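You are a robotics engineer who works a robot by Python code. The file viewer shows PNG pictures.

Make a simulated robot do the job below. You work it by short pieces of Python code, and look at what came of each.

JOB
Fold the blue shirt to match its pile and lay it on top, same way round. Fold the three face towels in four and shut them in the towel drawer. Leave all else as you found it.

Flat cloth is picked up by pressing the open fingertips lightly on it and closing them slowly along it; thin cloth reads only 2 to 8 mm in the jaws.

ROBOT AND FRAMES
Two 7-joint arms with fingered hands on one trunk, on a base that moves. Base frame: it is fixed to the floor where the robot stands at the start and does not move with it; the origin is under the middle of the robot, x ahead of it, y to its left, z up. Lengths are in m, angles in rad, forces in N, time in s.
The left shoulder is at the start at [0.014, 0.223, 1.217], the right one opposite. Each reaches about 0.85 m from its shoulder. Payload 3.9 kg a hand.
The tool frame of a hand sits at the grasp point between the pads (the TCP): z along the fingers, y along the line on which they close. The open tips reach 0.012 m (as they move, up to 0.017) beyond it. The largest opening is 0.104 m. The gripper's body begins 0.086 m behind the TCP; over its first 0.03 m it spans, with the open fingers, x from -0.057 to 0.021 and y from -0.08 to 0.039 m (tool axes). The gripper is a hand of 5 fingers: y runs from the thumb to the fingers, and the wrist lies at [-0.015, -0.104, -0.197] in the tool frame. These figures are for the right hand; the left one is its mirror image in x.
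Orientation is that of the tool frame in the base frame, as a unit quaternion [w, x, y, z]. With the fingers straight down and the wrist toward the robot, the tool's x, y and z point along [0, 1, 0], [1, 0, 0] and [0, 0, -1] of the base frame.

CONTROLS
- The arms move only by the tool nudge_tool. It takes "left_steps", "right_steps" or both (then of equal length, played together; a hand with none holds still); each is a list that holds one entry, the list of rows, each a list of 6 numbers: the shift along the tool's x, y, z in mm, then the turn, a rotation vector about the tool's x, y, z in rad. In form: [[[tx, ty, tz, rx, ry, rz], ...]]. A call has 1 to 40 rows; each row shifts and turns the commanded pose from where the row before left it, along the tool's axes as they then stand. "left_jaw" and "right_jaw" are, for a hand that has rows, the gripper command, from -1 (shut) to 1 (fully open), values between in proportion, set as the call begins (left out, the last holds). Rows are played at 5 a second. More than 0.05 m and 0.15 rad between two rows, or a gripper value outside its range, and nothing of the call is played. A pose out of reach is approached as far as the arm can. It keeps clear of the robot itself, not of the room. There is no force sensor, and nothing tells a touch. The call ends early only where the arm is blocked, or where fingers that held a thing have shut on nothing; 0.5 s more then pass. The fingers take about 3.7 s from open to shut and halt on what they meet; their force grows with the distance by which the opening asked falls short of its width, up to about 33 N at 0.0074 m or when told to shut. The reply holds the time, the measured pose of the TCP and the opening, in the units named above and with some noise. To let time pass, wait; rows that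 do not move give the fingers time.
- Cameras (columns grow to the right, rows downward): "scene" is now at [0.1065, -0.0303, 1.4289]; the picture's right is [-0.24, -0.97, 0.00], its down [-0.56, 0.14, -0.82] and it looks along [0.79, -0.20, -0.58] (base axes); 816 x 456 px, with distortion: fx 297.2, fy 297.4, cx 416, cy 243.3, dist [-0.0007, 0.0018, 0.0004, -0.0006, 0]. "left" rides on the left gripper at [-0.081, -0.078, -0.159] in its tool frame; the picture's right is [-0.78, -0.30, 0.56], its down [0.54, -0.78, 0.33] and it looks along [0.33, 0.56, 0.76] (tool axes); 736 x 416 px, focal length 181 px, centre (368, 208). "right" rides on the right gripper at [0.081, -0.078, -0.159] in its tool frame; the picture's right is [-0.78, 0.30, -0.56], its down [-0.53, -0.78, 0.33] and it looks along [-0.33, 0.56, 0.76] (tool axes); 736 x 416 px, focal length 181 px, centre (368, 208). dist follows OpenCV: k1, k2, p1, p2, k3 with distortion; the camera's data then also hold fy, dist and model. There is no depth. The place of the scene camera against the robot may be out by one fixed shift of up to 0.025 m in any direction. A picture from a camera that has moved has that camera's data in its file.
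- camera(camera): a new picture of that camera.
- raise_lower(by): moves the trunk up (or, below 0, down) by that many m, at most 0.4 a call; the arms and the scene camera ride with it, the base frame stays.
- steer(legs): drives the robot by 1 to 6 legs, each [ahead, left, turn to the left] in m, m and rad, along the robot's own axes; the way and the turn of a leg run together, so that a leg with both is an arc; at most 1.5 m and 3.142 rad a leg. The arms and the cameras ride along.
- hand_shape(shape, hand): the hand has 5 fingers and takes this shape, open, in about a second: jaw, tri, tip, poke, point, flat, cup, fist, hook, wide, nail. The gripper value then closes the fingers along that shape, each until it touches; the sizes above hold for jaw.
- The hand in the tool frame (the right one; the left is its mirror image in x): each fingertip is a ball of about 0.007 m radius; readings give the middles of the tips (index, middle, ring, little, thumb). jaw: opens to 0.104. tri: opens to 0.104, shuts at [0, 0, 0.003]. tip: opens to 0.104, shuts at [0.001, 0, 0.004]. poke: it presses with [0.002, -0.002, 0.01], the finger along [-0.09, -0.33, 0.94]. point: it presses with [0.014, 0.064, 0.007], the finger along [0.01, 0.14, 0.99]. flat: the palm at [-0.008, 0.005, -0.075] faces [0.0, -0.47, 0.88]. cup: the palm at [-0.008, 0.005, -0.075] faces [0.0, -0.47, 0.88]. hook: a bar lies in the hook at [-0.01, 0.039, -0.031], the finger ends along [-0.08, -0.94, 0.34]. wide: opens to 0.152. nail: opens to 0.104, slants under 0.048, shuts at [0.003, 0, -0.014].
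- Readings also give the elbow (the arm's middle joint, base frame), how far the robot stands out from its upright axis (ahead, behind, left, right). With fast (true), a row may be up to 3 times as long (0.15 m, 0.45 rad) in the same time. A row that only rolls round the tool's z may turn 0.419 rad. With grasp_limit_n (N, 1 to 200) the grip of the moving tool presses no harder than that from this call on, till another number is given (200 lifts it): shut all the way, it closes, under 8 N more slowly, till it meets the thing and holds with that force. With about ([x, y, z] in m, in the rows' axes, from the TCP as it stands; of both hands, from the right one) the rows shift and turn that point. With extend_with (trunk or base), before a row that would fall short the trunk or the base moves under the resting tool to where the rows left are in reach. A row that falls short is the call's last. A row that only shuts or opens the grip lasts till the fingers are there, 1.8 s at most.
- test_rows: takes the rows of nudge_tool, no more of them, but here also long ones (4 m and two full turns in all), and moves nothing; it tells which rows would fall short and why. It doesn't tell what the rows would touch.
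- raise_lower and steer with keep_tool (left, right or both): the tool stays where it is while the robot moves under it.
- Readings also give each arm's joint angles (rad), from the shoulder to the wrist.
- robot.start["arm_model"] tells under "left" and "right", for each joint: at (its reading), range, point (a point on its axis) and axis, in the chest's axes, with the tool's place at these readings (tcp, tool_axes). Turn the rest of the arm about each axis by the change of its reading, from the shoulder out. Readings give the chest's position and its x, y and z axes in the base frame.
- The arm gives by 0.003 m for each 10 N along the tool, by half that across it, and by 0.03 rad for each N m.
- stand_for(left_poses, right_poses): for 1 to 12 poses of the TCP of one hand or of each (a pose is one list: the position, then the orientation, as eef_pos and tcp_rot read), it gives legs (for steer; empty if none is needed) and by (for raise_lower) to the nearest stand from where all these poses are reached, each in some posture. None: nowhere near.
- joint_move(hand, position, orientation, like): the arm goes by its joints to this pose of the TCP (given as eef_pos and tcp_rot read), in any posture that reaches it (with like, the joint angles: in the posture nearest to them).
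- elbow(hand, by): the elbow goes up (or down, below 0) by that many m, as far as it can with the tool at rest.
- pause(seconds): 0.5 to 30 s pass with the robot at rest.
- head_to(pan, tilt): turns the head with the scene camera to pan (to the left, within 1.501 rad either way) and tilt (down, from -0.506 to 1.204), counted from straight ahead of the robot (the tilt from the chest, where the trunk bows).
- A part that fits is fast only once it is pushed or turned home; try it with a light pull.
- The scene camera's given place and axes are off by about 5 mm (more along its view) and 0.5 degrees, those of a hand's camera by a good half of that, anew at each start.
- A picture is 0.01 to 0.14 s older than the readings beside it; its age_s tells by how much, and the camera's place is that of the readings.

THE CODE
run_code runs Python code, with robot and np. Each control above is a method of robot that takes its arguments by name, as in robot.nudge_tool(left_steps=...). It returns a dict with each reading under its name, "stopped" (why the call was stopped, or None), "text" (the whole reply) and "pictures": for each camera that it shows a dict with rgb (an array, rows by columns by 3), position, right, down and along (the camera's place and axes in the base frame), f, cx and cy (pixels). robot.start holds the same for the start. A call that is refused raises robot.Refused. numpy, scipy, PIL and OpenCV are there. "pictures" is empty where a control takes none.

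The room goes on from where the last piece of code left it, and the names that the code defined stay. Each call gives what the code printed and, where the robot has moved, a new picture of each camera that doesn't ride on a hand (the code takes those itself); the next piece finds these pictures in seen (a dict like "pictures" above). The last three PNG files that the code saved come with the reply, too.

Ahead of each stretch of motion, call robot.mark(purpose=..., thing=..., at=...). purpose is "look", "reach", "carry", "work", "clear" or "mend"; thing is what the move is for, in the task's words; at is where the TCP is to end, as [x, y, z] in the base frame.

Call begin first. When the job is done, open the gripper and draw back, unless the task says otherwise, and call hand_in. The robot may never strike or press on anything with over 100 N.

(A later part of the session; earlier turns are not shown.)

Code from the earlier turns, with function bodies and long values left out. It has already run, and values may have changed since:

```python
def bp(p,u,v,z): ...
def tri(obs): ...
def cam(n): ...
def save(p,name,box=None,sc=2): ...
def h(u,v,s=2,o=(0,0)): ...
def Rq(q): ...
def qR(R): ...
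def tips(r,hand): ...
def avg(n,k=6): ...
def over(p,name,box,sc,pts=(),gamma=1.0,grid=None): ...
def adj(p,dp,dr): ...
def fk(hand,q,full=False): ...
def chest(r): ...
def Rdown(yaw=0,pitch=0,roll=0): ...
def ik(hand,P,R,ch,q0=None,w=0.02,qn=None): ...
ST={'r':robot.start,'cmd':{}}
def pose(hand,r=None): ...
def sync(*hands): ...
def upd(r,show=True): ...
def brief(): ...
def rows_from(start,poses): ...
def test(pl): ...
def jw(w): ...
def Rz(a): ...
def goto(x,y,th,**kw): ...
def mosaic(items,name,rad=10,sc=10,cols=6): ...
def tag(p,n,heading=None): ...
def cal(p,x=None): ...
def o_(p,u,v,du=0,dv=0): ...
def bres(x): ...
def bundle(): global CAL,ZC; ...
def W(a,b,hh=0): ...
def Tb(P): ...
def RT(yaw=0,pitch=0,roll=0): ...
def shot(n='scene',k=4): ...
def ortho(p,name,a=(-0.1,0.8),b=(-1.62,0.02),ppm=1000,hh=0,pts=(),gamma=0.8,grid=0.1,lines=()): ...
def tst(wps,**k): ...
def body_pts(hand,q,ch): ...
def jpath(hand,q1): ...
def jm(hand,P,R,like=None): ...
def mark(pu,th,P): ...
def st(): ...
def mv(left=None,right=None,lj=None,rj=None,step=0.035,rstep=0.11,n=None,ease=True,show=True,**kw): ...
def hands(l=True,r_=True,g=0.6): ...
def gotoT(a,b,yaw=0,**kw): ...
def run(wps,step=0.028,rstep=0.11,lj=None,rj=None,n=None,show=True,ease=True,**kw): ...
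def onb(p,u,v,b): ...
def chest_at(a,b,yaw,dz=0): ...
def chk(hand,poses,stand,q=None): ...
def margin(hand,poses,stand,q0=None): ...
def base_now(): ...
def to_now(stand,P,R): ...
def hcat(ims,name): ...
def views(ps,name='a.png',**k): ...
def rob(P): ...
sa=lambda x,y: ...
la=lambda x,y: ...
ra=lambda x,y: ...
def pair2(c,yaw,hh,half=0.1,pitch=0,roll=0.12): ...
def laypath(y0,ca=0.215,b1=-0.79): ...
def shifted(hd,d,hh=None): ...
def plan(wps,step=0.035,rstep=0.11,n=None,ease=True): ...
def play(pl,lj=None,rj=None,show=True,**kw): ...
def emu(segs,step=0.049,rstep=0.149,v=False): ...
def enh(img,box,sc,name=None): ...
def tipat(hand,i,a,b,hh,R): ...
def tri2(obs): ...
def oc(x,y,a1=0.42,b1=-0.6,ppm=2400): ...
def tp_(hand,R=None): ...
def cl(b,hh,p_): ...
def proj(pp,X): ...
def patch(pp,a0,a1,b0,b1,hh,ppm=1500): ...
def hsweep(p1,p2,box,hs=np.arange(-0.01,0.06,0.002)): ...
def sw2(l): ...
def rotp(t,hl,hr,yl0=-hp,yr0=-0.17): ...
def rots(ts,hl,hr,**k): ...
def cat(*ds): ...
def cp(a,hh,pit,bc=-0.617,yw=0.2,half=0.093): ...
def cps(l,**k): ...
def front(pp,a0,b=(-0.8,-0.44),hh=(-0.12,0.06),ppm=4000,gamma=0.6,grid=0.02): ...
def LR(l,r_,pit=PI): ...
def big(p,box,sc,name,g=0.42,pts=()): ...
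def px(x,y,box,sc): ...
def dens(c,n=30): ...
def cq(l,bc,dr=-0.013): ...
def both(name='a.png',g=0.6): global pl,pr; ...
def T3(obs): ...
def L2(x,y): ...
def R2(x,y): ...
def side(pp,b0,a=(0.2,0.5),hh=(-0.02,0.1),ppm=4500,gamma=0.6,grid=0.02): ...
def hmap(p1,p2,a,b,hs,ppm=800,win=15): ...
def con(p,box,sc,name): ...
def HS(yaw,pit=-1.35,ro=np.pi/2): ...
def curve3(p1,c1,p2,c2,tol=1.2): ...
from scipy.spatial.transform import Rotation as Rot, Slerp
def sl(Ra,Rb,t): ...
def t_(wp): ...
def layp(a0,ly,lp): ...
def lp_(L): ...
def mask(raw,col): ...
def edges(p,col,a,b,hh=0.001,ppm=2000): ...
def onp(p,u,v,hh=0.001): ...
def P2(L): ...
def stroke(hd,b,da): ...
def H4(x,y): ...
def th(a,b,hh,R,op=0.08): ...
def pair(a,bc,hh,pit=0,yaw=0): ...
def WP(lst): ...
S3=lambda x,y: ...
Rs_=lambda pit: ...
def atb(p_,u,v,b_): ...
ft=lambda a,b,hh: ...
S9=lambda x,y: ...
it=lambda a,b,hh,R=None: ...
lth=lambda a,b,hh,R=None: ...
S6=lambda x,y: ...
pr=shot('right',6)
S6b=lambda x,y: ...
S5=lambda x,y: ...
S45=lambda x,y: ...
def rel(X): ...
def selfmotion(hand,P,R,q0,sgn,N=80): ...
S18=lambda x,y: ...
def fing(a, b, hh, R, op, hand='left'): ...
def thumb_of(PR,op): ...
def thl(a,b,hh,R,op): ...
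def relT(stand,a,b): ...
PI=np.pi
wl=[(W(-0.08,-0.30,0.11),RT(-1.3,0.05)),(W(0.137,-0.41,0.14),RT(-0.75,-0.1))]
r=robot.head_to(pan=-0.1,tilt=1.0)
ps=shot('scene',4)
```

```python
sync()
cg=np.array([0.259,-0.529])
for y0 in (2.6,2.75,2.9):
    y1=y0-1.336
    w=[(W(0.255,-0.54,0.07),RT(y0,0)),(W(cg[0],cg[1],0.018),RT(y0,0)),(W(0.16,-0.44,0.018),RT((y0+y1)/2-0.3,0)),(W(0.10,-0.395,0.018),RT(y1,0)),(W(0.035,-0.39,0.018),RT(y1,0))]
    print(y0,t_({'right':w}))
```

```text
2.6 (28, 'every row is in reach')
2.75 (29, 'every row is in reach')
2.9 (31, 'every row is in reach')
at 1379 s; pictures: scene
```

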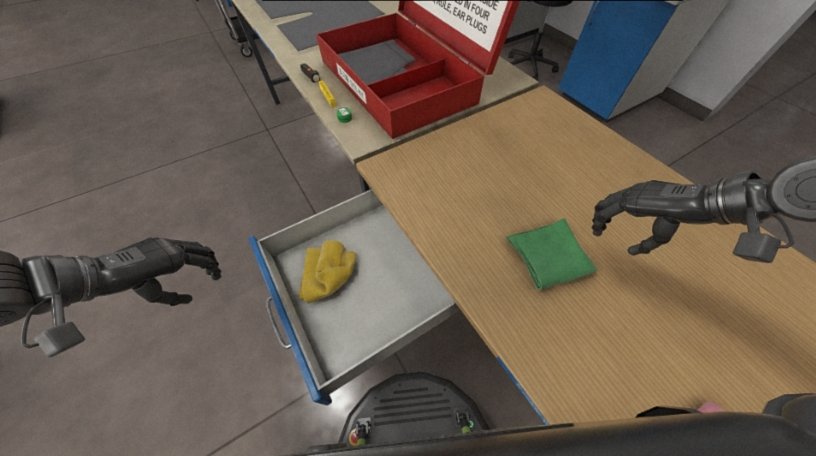

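```python
y0=2.9
mark('reach','green face towel',W(cg[0],cg[1],0.018))
run({'right':[(W(0.255,-0.54,0.06),RT(y0,0)),(W(cg[0],cg[1]-0.002,0.028),RT(y0,0)),(W(cg[0],cg[1]-0.002,0.0175),RT(y0,0))]},step=0.02,rstep=0.11,rj=0.085)
pr=shot('right',3); over(pr,'a.png',(100,50,636,416),2.5,[],0.7)
```

```text
t 1381.9
left T [-0.4129 -0.2694  0.1392] err [-0.4  0.5 -0.3] rot [0. 0. 0.] w 0.0398 tips h [138.6, 137.7, 141.7, 153.9, 133.4]
right T [ 0.2584 -0.53    0.0202] err [-0.6  1.   2.7] rot [-0.001  0.004  0.   ] w 0.0853 tips h [16.3, 16.8, 20.8, 36.3, 17.9]
at 1383 s; pictures: scene, a.png
```

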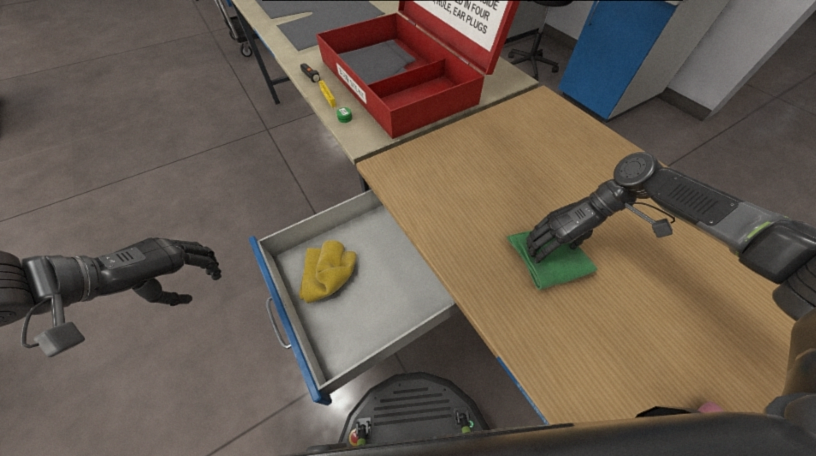

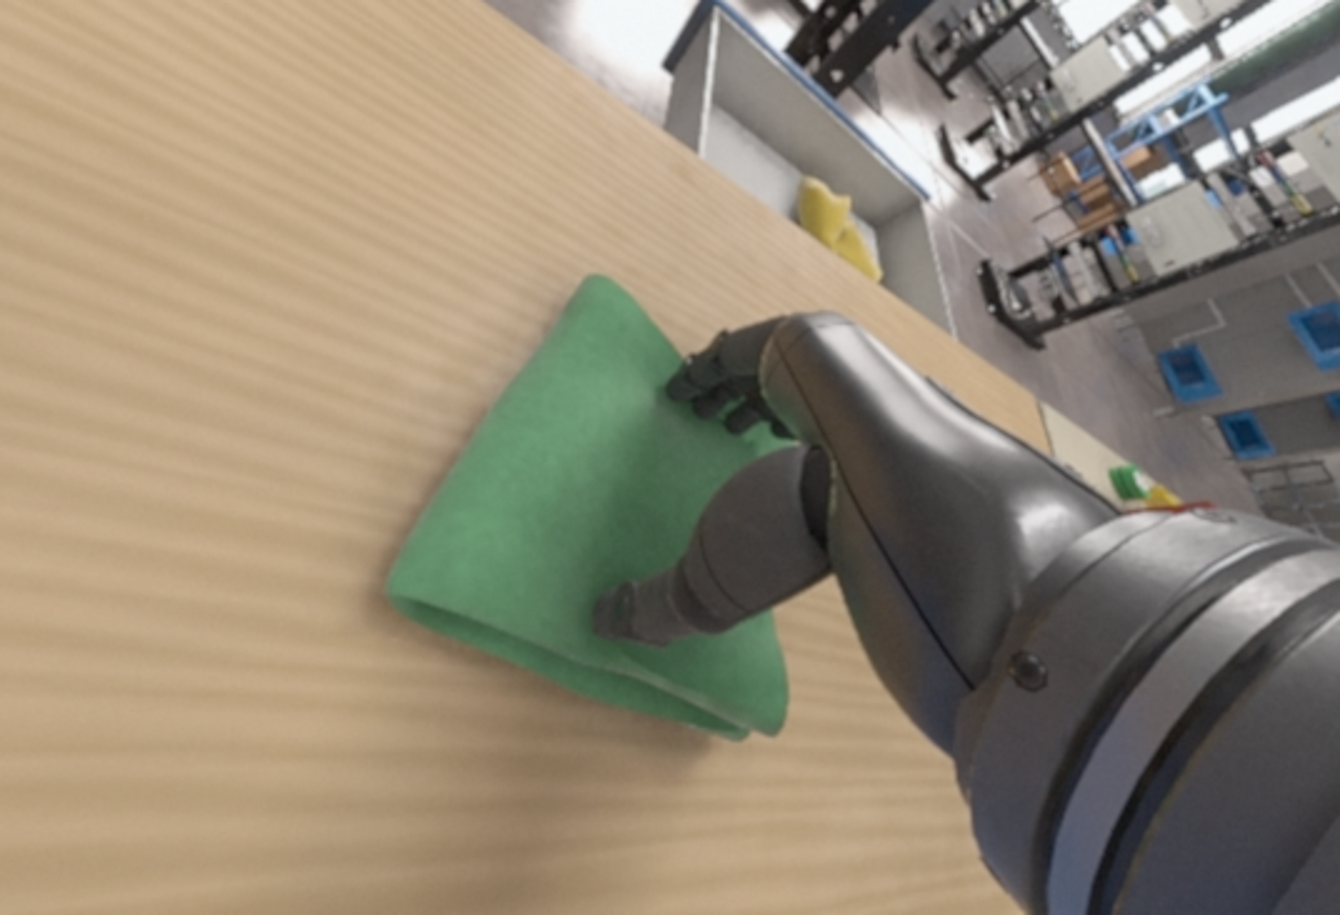

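```python
y1=y0-1.336
mark('carry','green face towel',W(0.10,-0.392,0.0182))
run({'right':[(W(0.185,-0.44,0.0182),RT(y0-0.85,0)),(W(0.10,-0.392,0.0182),RT(y1,0))]},step=0.018,rstep=0.09)
pr=shot('right',3); over(pr,'a.png',(100,50,636,416),2.5,[],0.7)
ps=shot('scene',4); ortho(ps,'b.png',a=(-0.1,0.3),b=(-0.65,-0.1),ppm=1800,hh=0.008,grid=0.05)
ortho(pr,'c.png',a=(-0.1,0.3),b=(-0.65,-0.1),ppm=1800,hh=0.008,grid=0.05)
```

```text
t 1387.0
left T [-0.4128 -0.269   0.139 ] err [-0.4  0.9 -0.5] rot [-0.002  0.001 -0.   ] w 0.0398 tips h [138.4, 137.4, 141.4, 153.6, 133.3]
right T [ 0.1004 -0.3898  0.021 ] err [0.4 2.2 2.8] rot [ 0.006 -0.004  0.   ] w 0.0611 tips h [16.4, 16.3, 21.6, 32.6, 17.7]
at 1387 s; pictures: scene, a.png, b.png, c.png
```

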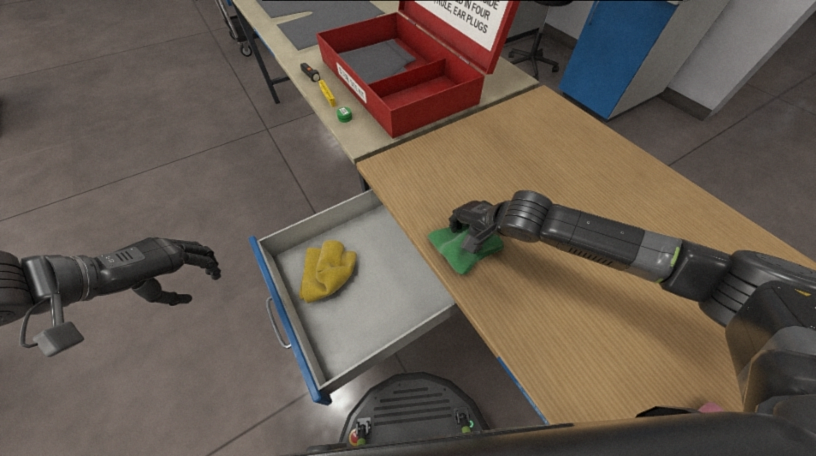

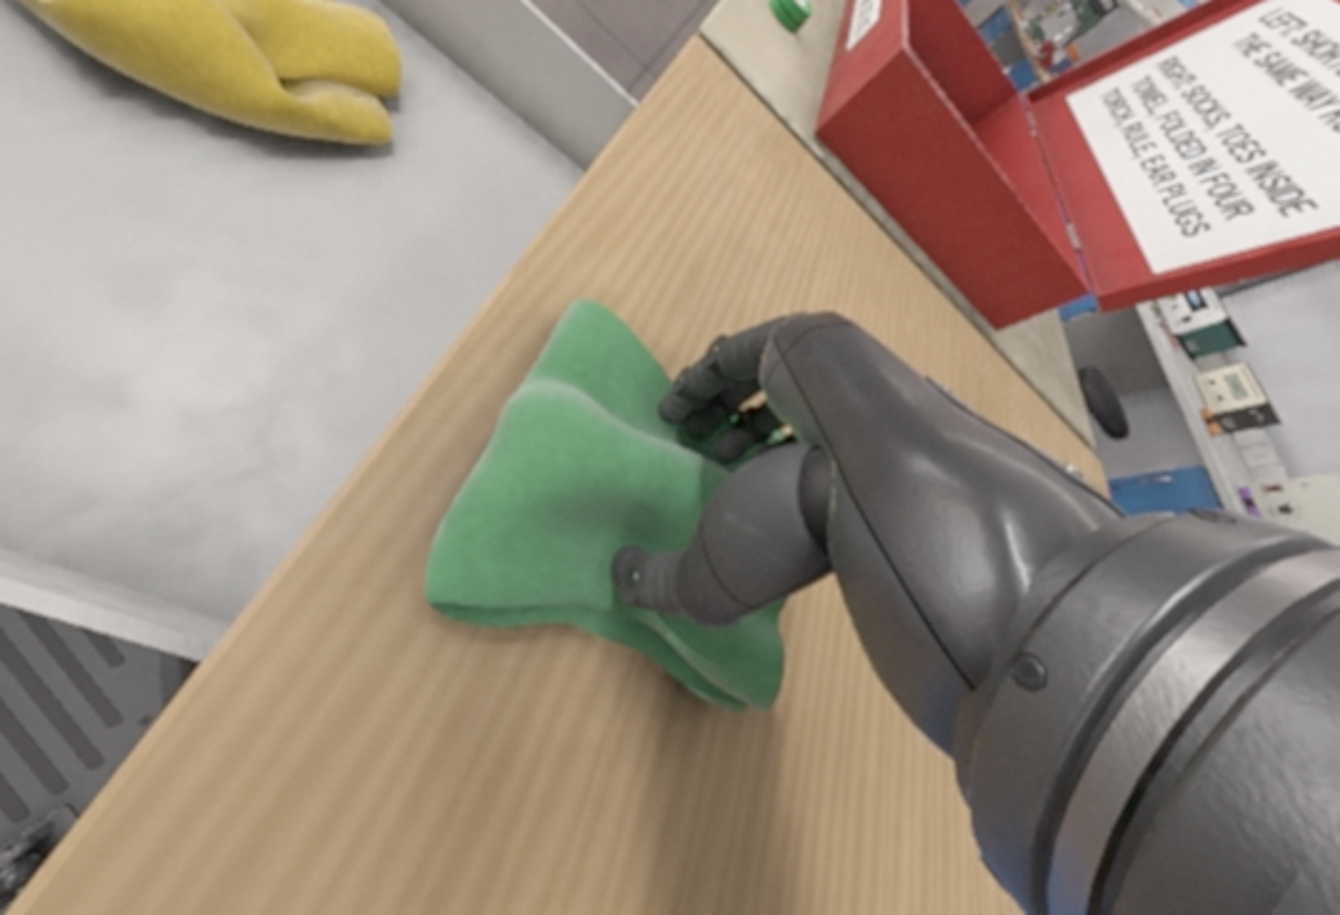

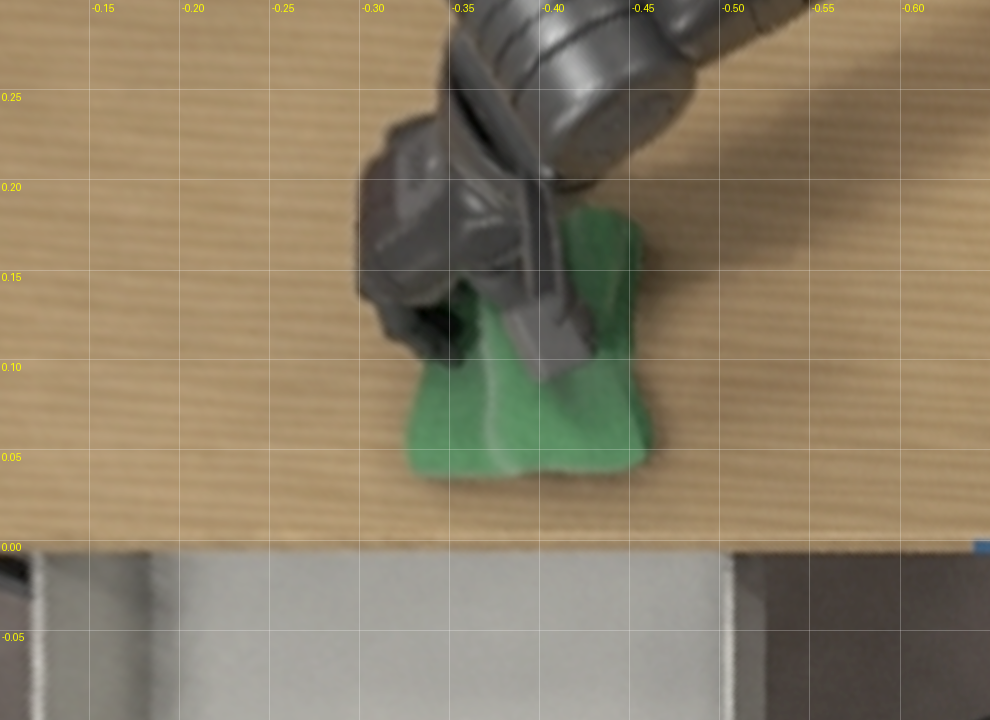

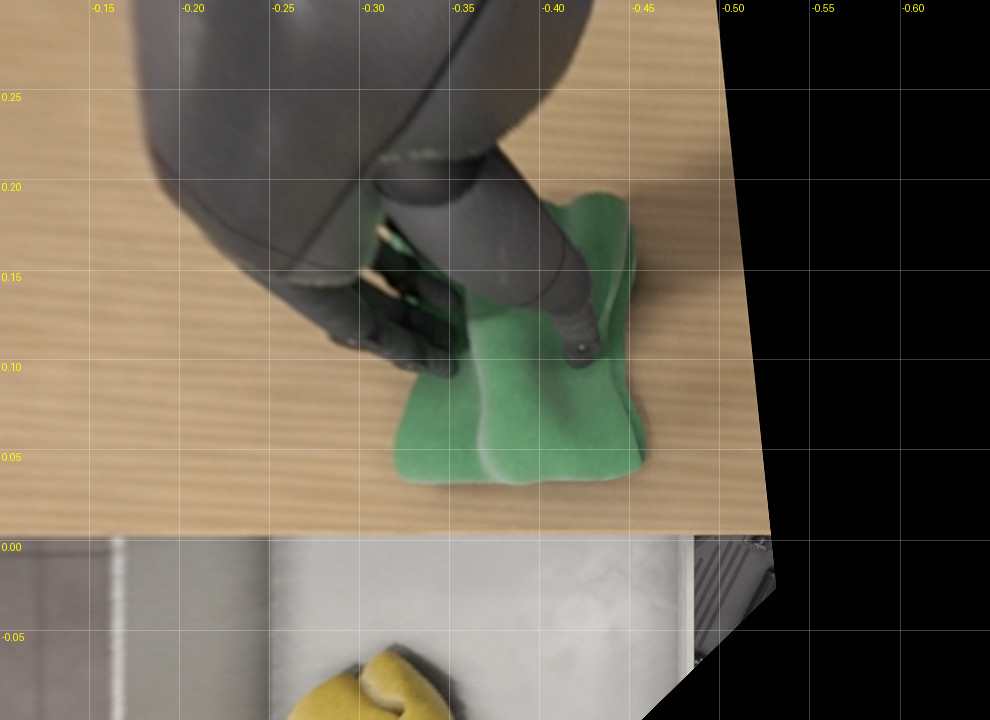

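```python
mark('carry','green face towel',W(0.06,-0.392,0.0203))
run({'right':[(W(0.095,-0.392,0.0205),RT(y1,0)),(W(0.06,-0.392,0.0203),RT(y1,0))]},n=8,rj=0.09)
pr=shot('right',3); over(pr,'a.png',(100,50,636,416),2.5,[],0.7)
ps=shot('scene',4); ortho(ps,'b.png',a=(-0.1,0.3),b=(-0.65,-0.1),ppm=1800,hh=0.008,grid=0.05)
```

```text
t 1389.6
left T [-0.413  -0.2686  0.1389] err [-0.5  1.3 -0.6] rot [0. 0. 0.] w 0.0398 tips h [138.3, 137.4, 141.4, 153.6, 133.1]
right T [ 0.0594 -0.3899  0.0218] err [-0.6  2.1  1.5] rot [ 0.004 -0.002  0.   ] w 0.0764 tips h [17.2, 19.2, 21.5, 35.3, 18.2]
at 1390 s; pictures: scene, a.png, b.png
```

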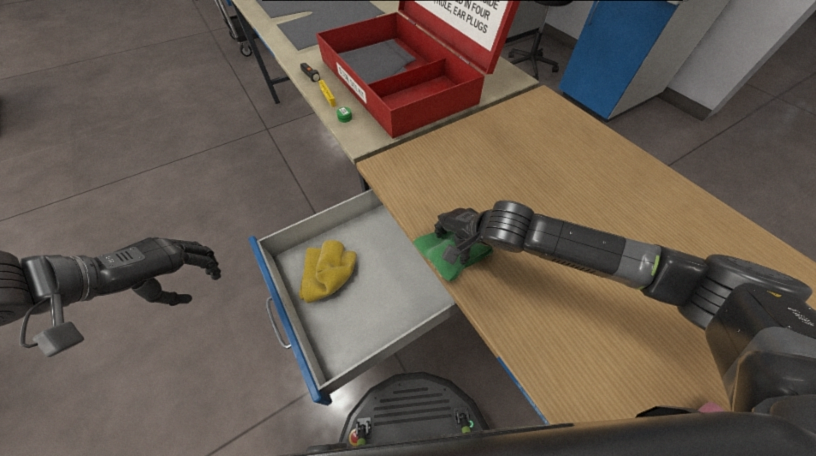

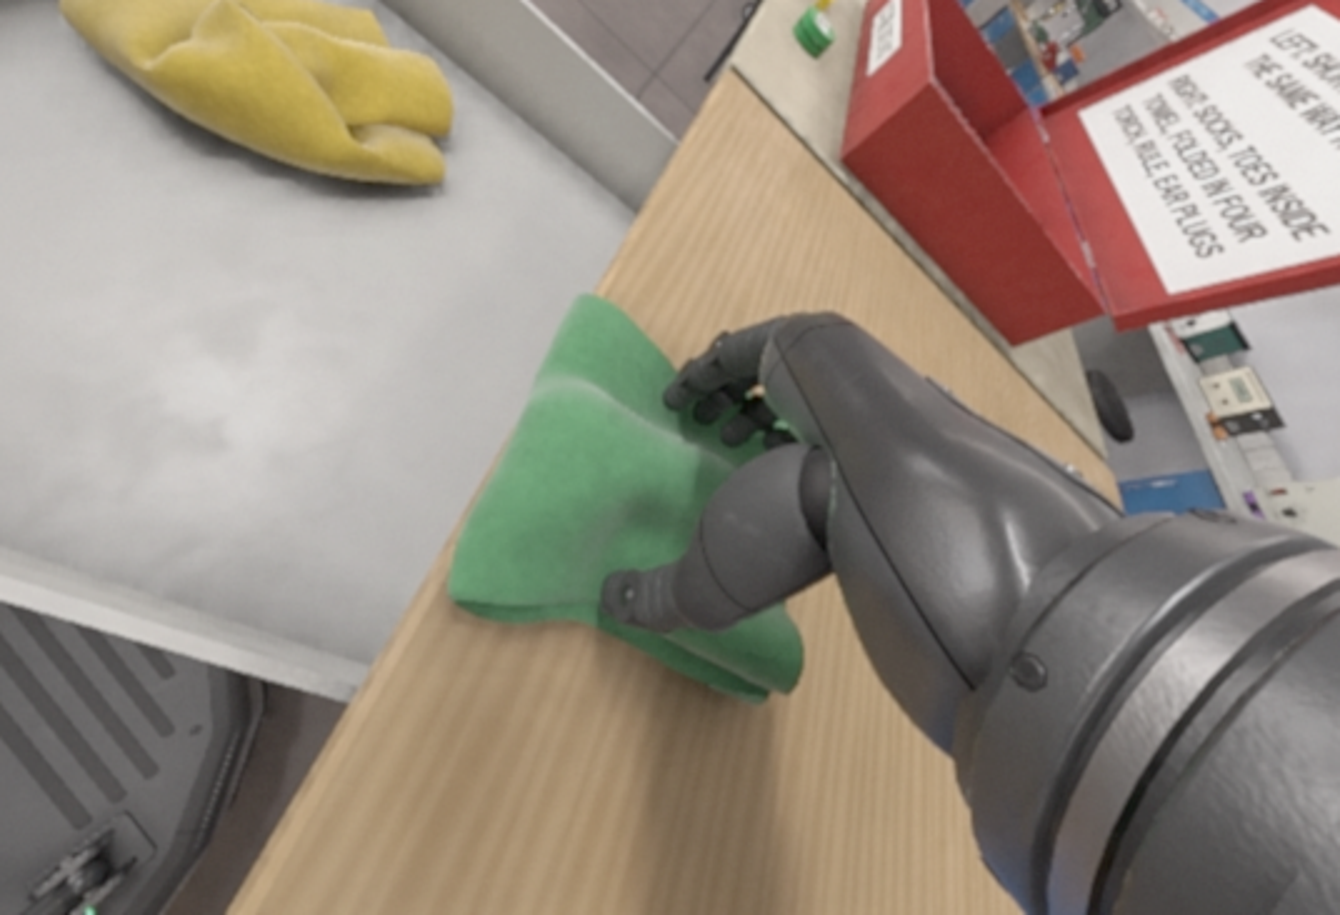

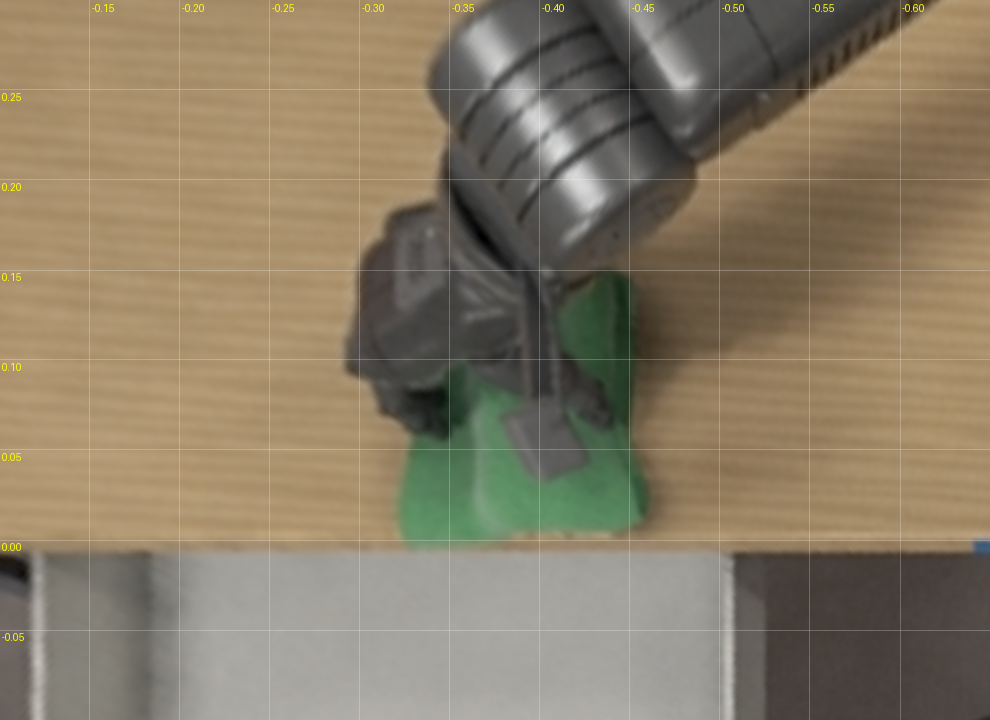

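```python
mark('carry','green face towel',W(0.02,-0.392,0.0197))
run({'right':[(W(0.055,-0.392,0.0197),RT(y1,0)),(W(0.02,-0.392,0.0197),RT(y1-0.05,0))]},n=6)
for p_ in (0.8,1.0,1.2):
  for yy in (PI,2.9):
    w=[(W(0.02,-0.392,0.06),RT(y1,0)),(W(-0.05,-0.392,0.07),RT(2.4,0.4)),(W(-0.085,-0.39,0.03),RT(yy,p_)),(W(-0.03,-0.39,0.0),RT(yy,p_)),(W(-0.09,-0.39,-0.08),RT(yy,p_))]
    print(p_,yy,t_({'right':w}))
pr=shot('right',3); over(pr,'a.png',(100,50,636,416),2.5,[],0.7)
pl=shot('left',3); over(pl,'b.png',(330,0,630,200),4,[],0.7)
```

```text
t 1391.2
left T [-0.4131 -0.2687  0.1389] err [-0.6  1.2 -0.6] rot [0. 0. 0.] w 0.0398 tips h [138.3, 137.4, 141.4, 153.6, 133.1]
right T [ 0.0203 -0.3903  0.0215] err [0.3 1.7 1.8] rot [-0.    -0.004  0.002] w 0.0736 tips h [16.9, 17.6, 21.1, 34.1, 18.8]
0.8 3.141592653589793 (27, 'every row is in reach')
0.8 2.9 (25, 'every row is in reach')
1.0 3.141592653589793 (28, 'every row is in reach')
1.0 2.9 (26, 'every row is in reach')
1.2 3.141592653589793 (29, 'every row is in reach')
1.2 2.9 (28, "right hand would fall short: row 28 (row 28: the arm would meet the robot's body; short by 0.015 m and 0.0 rad; the last pose is in reach with the trunk moved by -0.05 m")
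at 1391 s; pictures: scene, a.png, b.png
```

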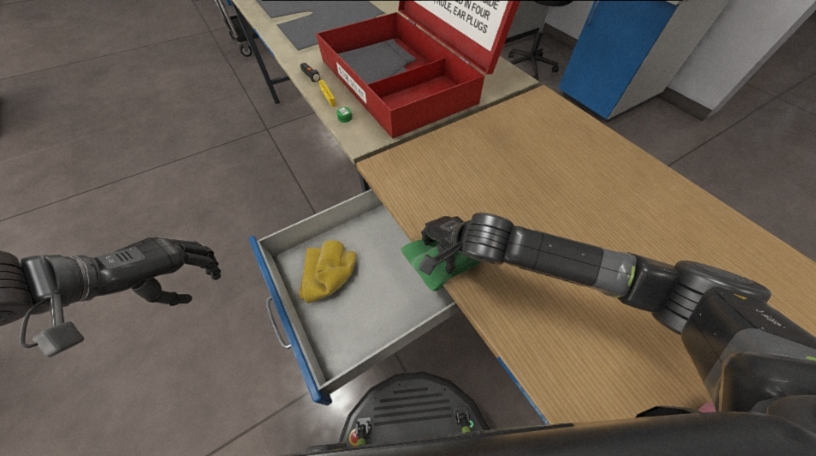

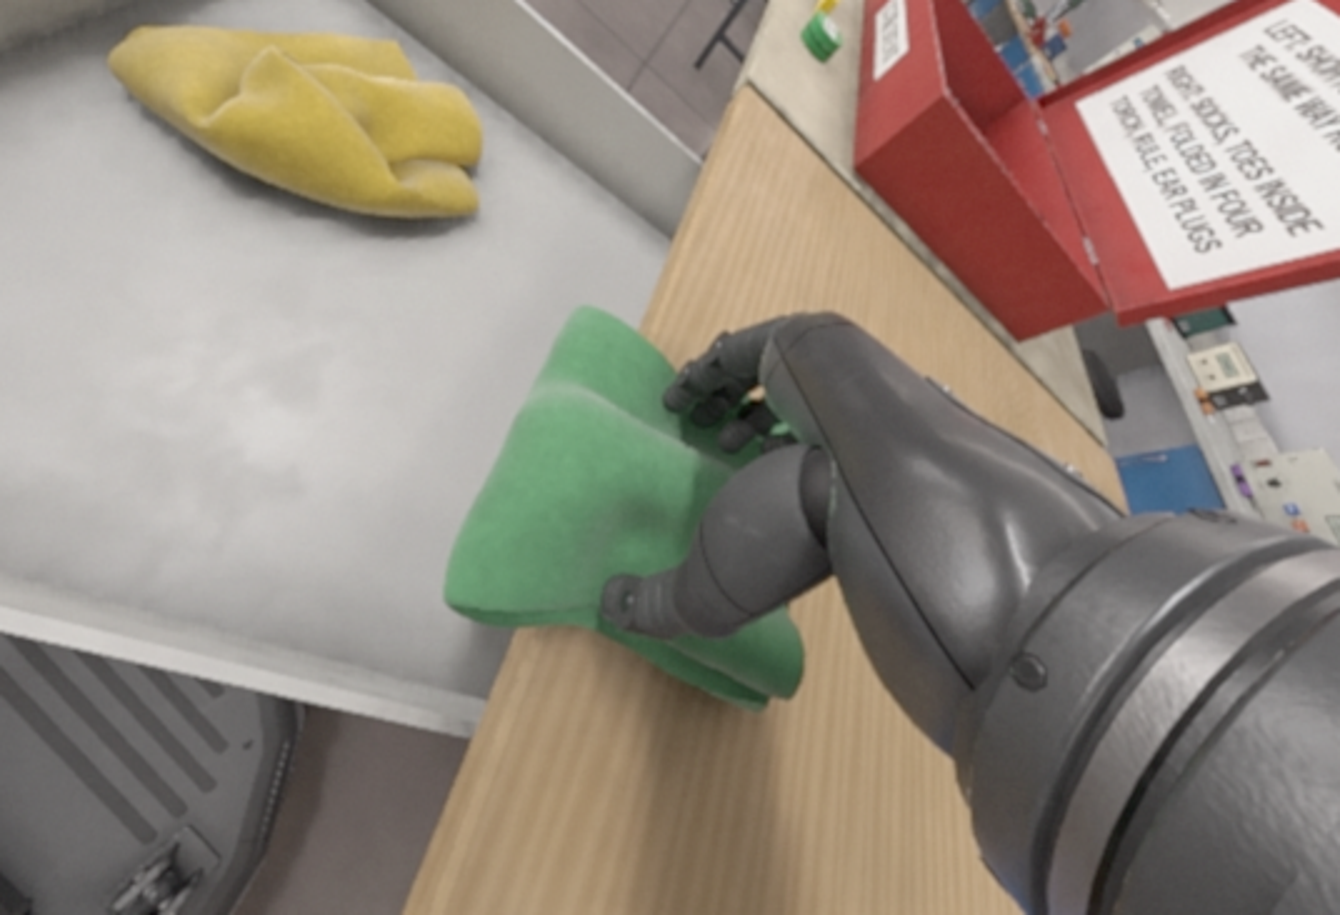

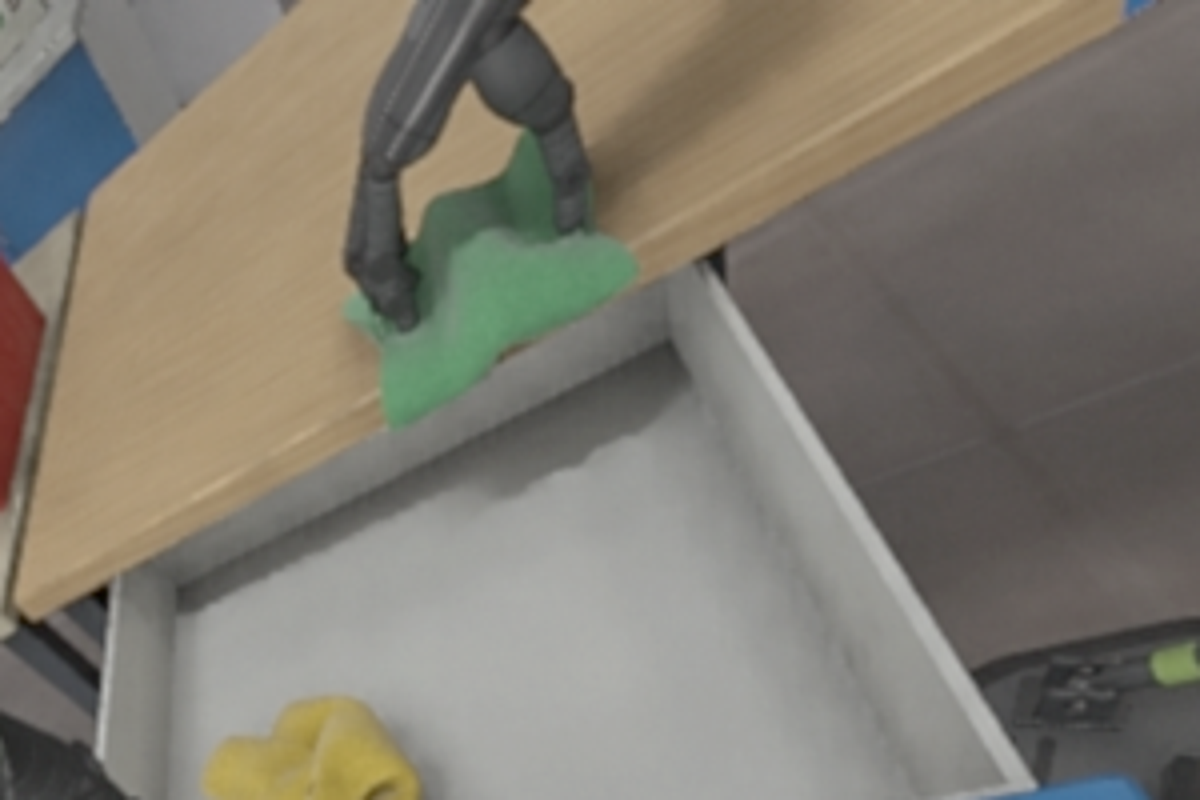

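```python
Rq=RT(PI,1.1)
mark('reach','green face towel',W(-0.075,-0.39,0.012))
run({'right':[(W(0.02,-0.392,0.06),RT(y1,0))]},n=3,rj=0.085)
run({'right':[(W(-0.04,-0.392,0.08),RT(2.3,0.4)),(W(-0.085,-0.39,0.045),RT(2.95,0.9)),(W(-0.075,-0.39,0.012),Rq)]},step=0.025,rstep=0.12,rj=0.055)
pr=shot('right',3); over(pr,'a.png',(100,50,636,416),2.5,[],0.7)
pl=shot('left',3); over(pl,'b.png',(330,0,630,200),4,[],0.7)
ps=shot('scene',4); over(ps,'c.png',(300,150,560,350),5,[],0.7)
```

```text
t 1392.7
Traceback (most recent call last):
  File "code360", line 3, in <module>
    run({'right':[(W(0.02,-0.392,0.06),RT(y1,0))]},n=3,rj=0.085)
    ~~~^^^^^^^^^^^^^^^^^^^^^^^^^^^^^^^^^^^^^^^^^^^^^^^^^^^^^^^^^
  File "code29", line 8, in run
    if show: print('t',r['time_s']); st()
                                     ~~^^
  File "code18", line 6, in st
    P,R=pose(hd); e=(P-ST['cmd'][hd][0])*1000
        ~~~~^^^^
  File "code7", line 6, in pose
    r=r or ST['r']; return np.array(r[hand+'_eef_pos']),Rq(r[hand+'_tcp_rot'])
                                                        ~~^^^^^^^^^^^^^^^^^^^^
TypeError: 'numpy.ndarray' object is not callable
at 1393 s; pictures: scene
```

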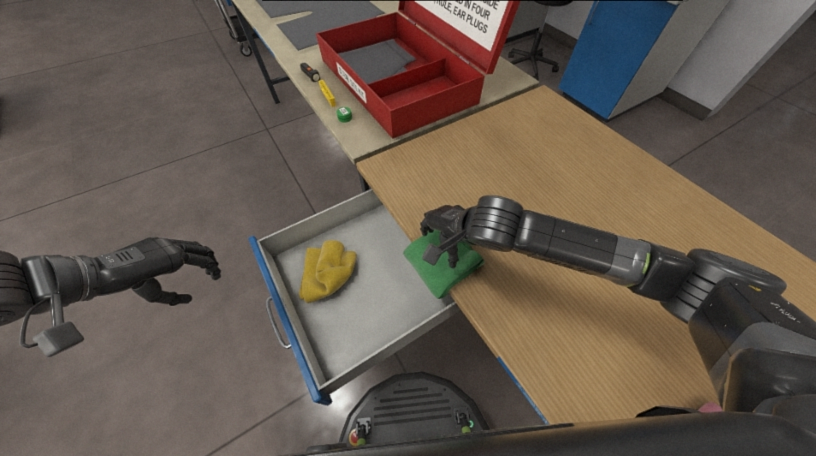

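```python
def Rq(q): return Rot.from_quat([q[1],q[2],q[3],q[0]]).as_matrix()
st()
RS=RT(PI,1.1)
run({'right':[(W(-0.04,-0.392,0.08),RT(2.3,0.4)),(W(-0.09,-0.39,0.045),RT(2.95,0.9)),(W(-0.085,-0.39,0.01),RS)]},step=0.025,rstep=0.12,rj=0.055)
pr=shot('right',3); over(pr,'a.png',(100,50,636,416),2.5,[],0.7)
pl=shot('left',3); over(pl,'b.png',(330,0,630,200),4,[],0.7)
ps=shot('scene',4); over(ps,'c.png',(300,150,560,350),5,[],0.7)
```

```text
left T [-0.413  -0.2685  0.1388] err [-0.5  1.4 -0.7] rot [-0.002  0.001 -0.   ] w 0.0398 tips h [138.2, 137.2, 141.2, 153.4, 133.1]
right T [ 0.0184 -0.3916  0.0603] err [-1.6  0.4  0.3] rot [-0.002 -0.002 -0.002] w 0.0848 tips h [56.3, 56.3, 59.6, 76.2, 58.2]
t 1397.3
left T [-0.4131 -0.2682  0.1387] err [-0.6  1.7 -0.8] rot [-0.002  0.001 -0.   ] w 0.0398 tips h [138.1, 137.1, 141.1, 153.3, 133.0]
right T [-0.0866 -0.3895  0.0105] err [-1.6  0.5  0.5] rot [ 0.001 -0.002 -0.003] w 0.0541 tips h [-22.9, -22.5, -19.9, -16.5, 40.0]
at 1397 s; pictures: scene, a.png, b.png, c.png
```

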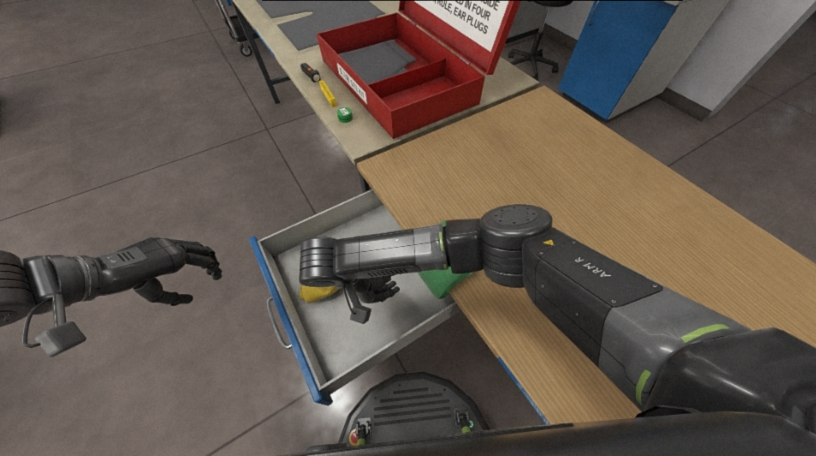

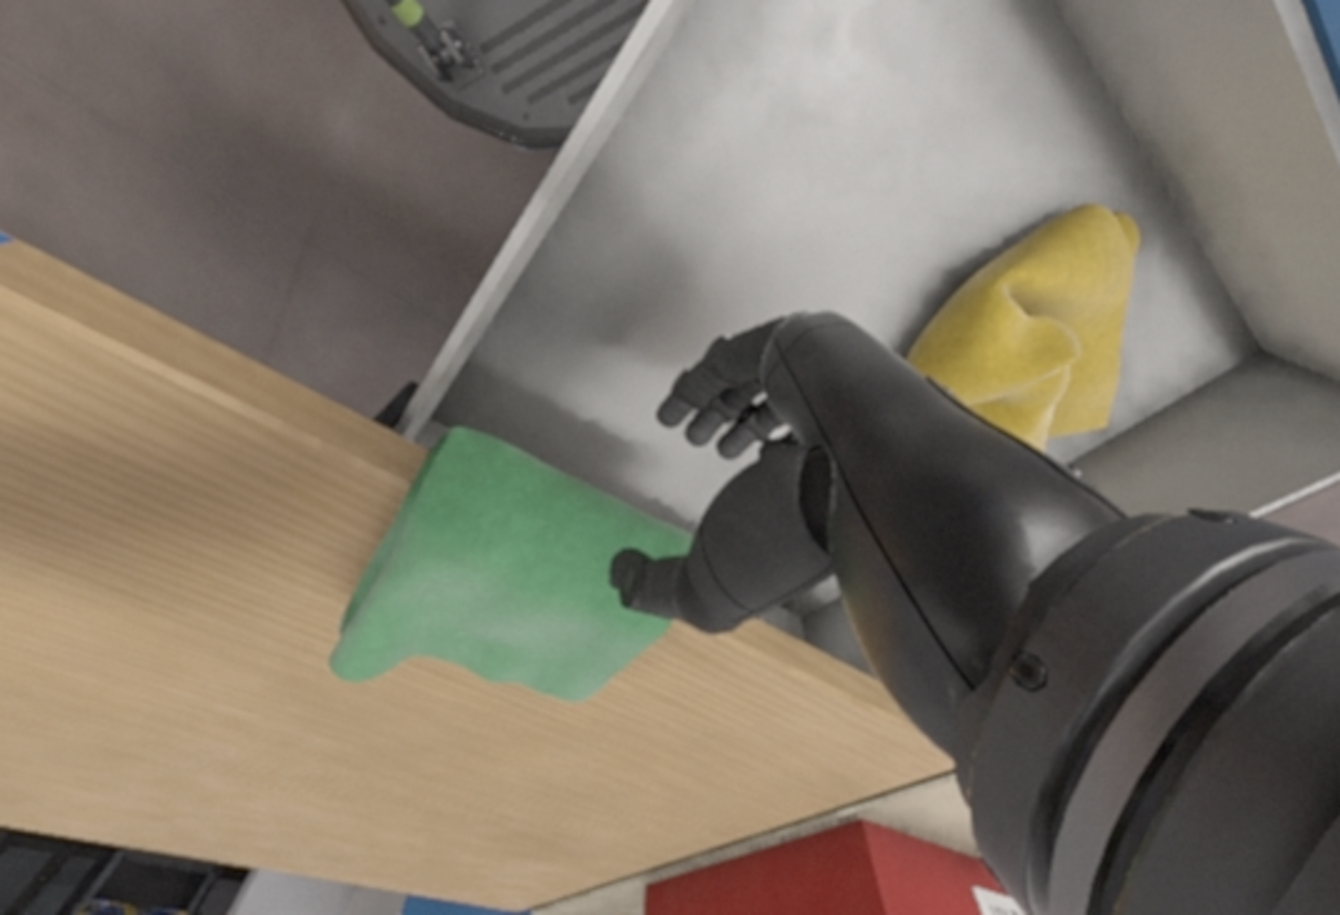

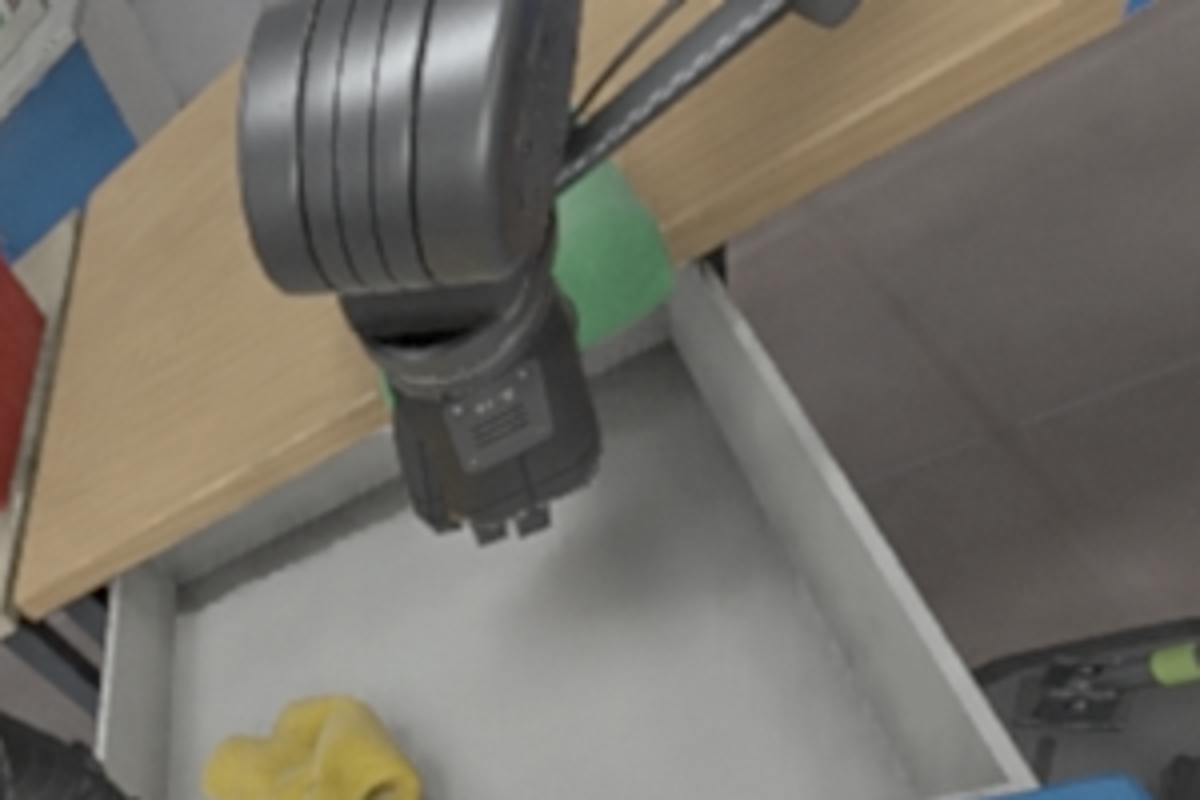

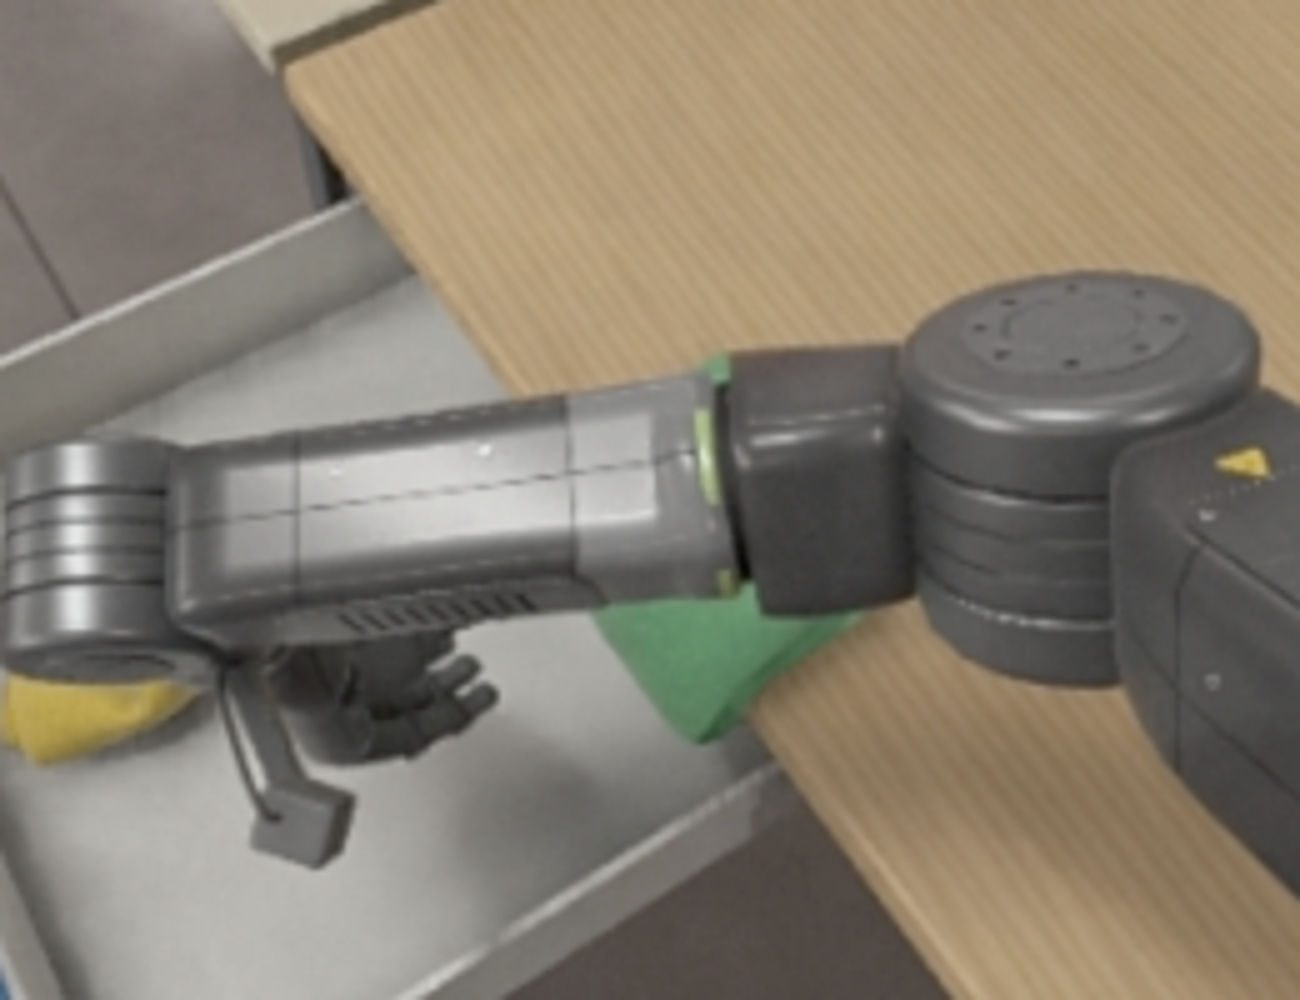

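```python
print(T3([(pr,282,221.5),(ps,439.5,297.5),(pl,498.3,71)]))
print(T3([(pr,233,316),(ps,472,271)]))
for hh_ in (-0.02,-0.03,-0.04):
    print(hh_,[onp(pr,u/2.5+100,v/2.5+50,hh_) for u,v in [(460,428),(570,478),(685,530)]])
print([onp(pr,u/2.5+100,v/2.5+50,0.012) for u,v in [(335,672),(420,657),(585,698)]])
print([Tb(x) for x in tips(ST['r'],'right')])
ortho(pr,'a.png',a=(-0.12,0.2),b=(-0.55,-0.25),ppm=2500,hh=0.008,grid=0.05)
```

```text
(array([-0.022, -0.469, -0.024]), [[-2.3, 1.6], [-0.4, 0.3], [-0.4, 1.3]])
(array([ 0.056, -0.465,  0.044]), [[-7.4, -7.0], [-2.3, -4.5]])
-0.02 [array([-0.0316, -0.466 , -0.02  ]), array([-0.0376, -0.4099, -0.02  ]), array([-0.045 , -0.3415, -0.02  ])]
-0.03 [array([-0.0221, -0.4658, -0.03  ]), array([-0.0283, -0.4065, -0.03  ]), array([-0.0362, -0.3339, -0.03  ])]
-0.04 [array([-0.0125, -0.4657, -0.04  ]), array([-0.0191, -0.403 , -0.04  ]), array([-0.0274, -0.3263, -0.04  ])]
[array([ 0.1531, -0.4457,  0.012 ]), array([ 0.1042, -0.4136,  0.012 ]), array([ 0.0841, -0.3151,  0.012 ])]
[array([-0.0997, -0.395 , -0.0229]), array([-0.0986, -0.3791, -0.0225]), array([-0.1024, -0.3613, -0.0199]), array([-0.1133, -0.3474, -0.0165]), array([-0.0678, -0.3901,  0.04  ])]
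at 1397 s; pictures: a.png
```

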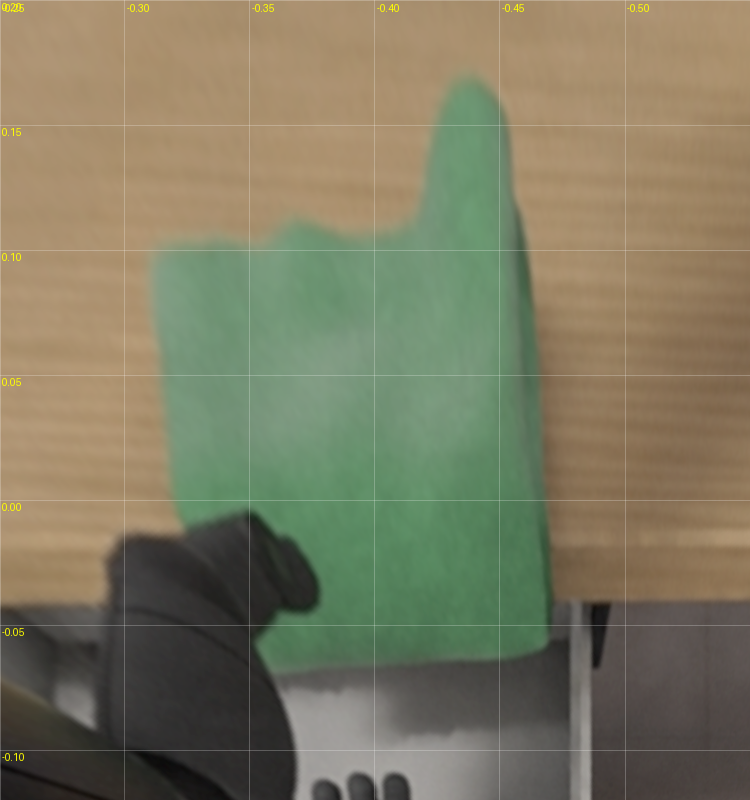

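```python
mark('reach','green face towel',W(-0.012,-0.397,0.005))
bq=-0.397
run({'right':[fing(-0.07,bq,-0.045,RS,0.075),fing(-0.021,bq,-0.046,RS,0.075)]},n=8,rj=0.075)
print([Tb(x) for x in tips(ST['r'],'right')])
pr=shot('right',3); over(pr,'a.png',(150,100,500,380),4,[],0.7)
ps=shot('scene',4); over(ps,'c.png',(340,220,500,340),7,[],0.7)
```

```text
t 1399.2
left T [-0.4129 -0.2682  0.1387] err [-0.4  1.7 -0.8] rot [-0.002  0.001 -0.   ] w 0.0398 tips h [138.1, 137.1, 141.1, 153.3, 133.0]
right T [-0.0053 -0.3968 -0.0043] err [-1.2  0.2 -0.2] rot [ 0.004 -0.    -0.003] w 0.0733 tips h [-45.9, -44.1, -44.9, -40.1, 34.7]
[array([-0.022 , -0.403 , -0.0459]), array([-0.0209, -0.3848, -0.0441]), array([-0.0259, -0.3685, -0.0449]), array([-0.0385, -0.3536, -0.0401]), array([ 0.0182, -0.3965,  0.0347])]
at 1399 s; pictures: scene, a.png, c.png
```

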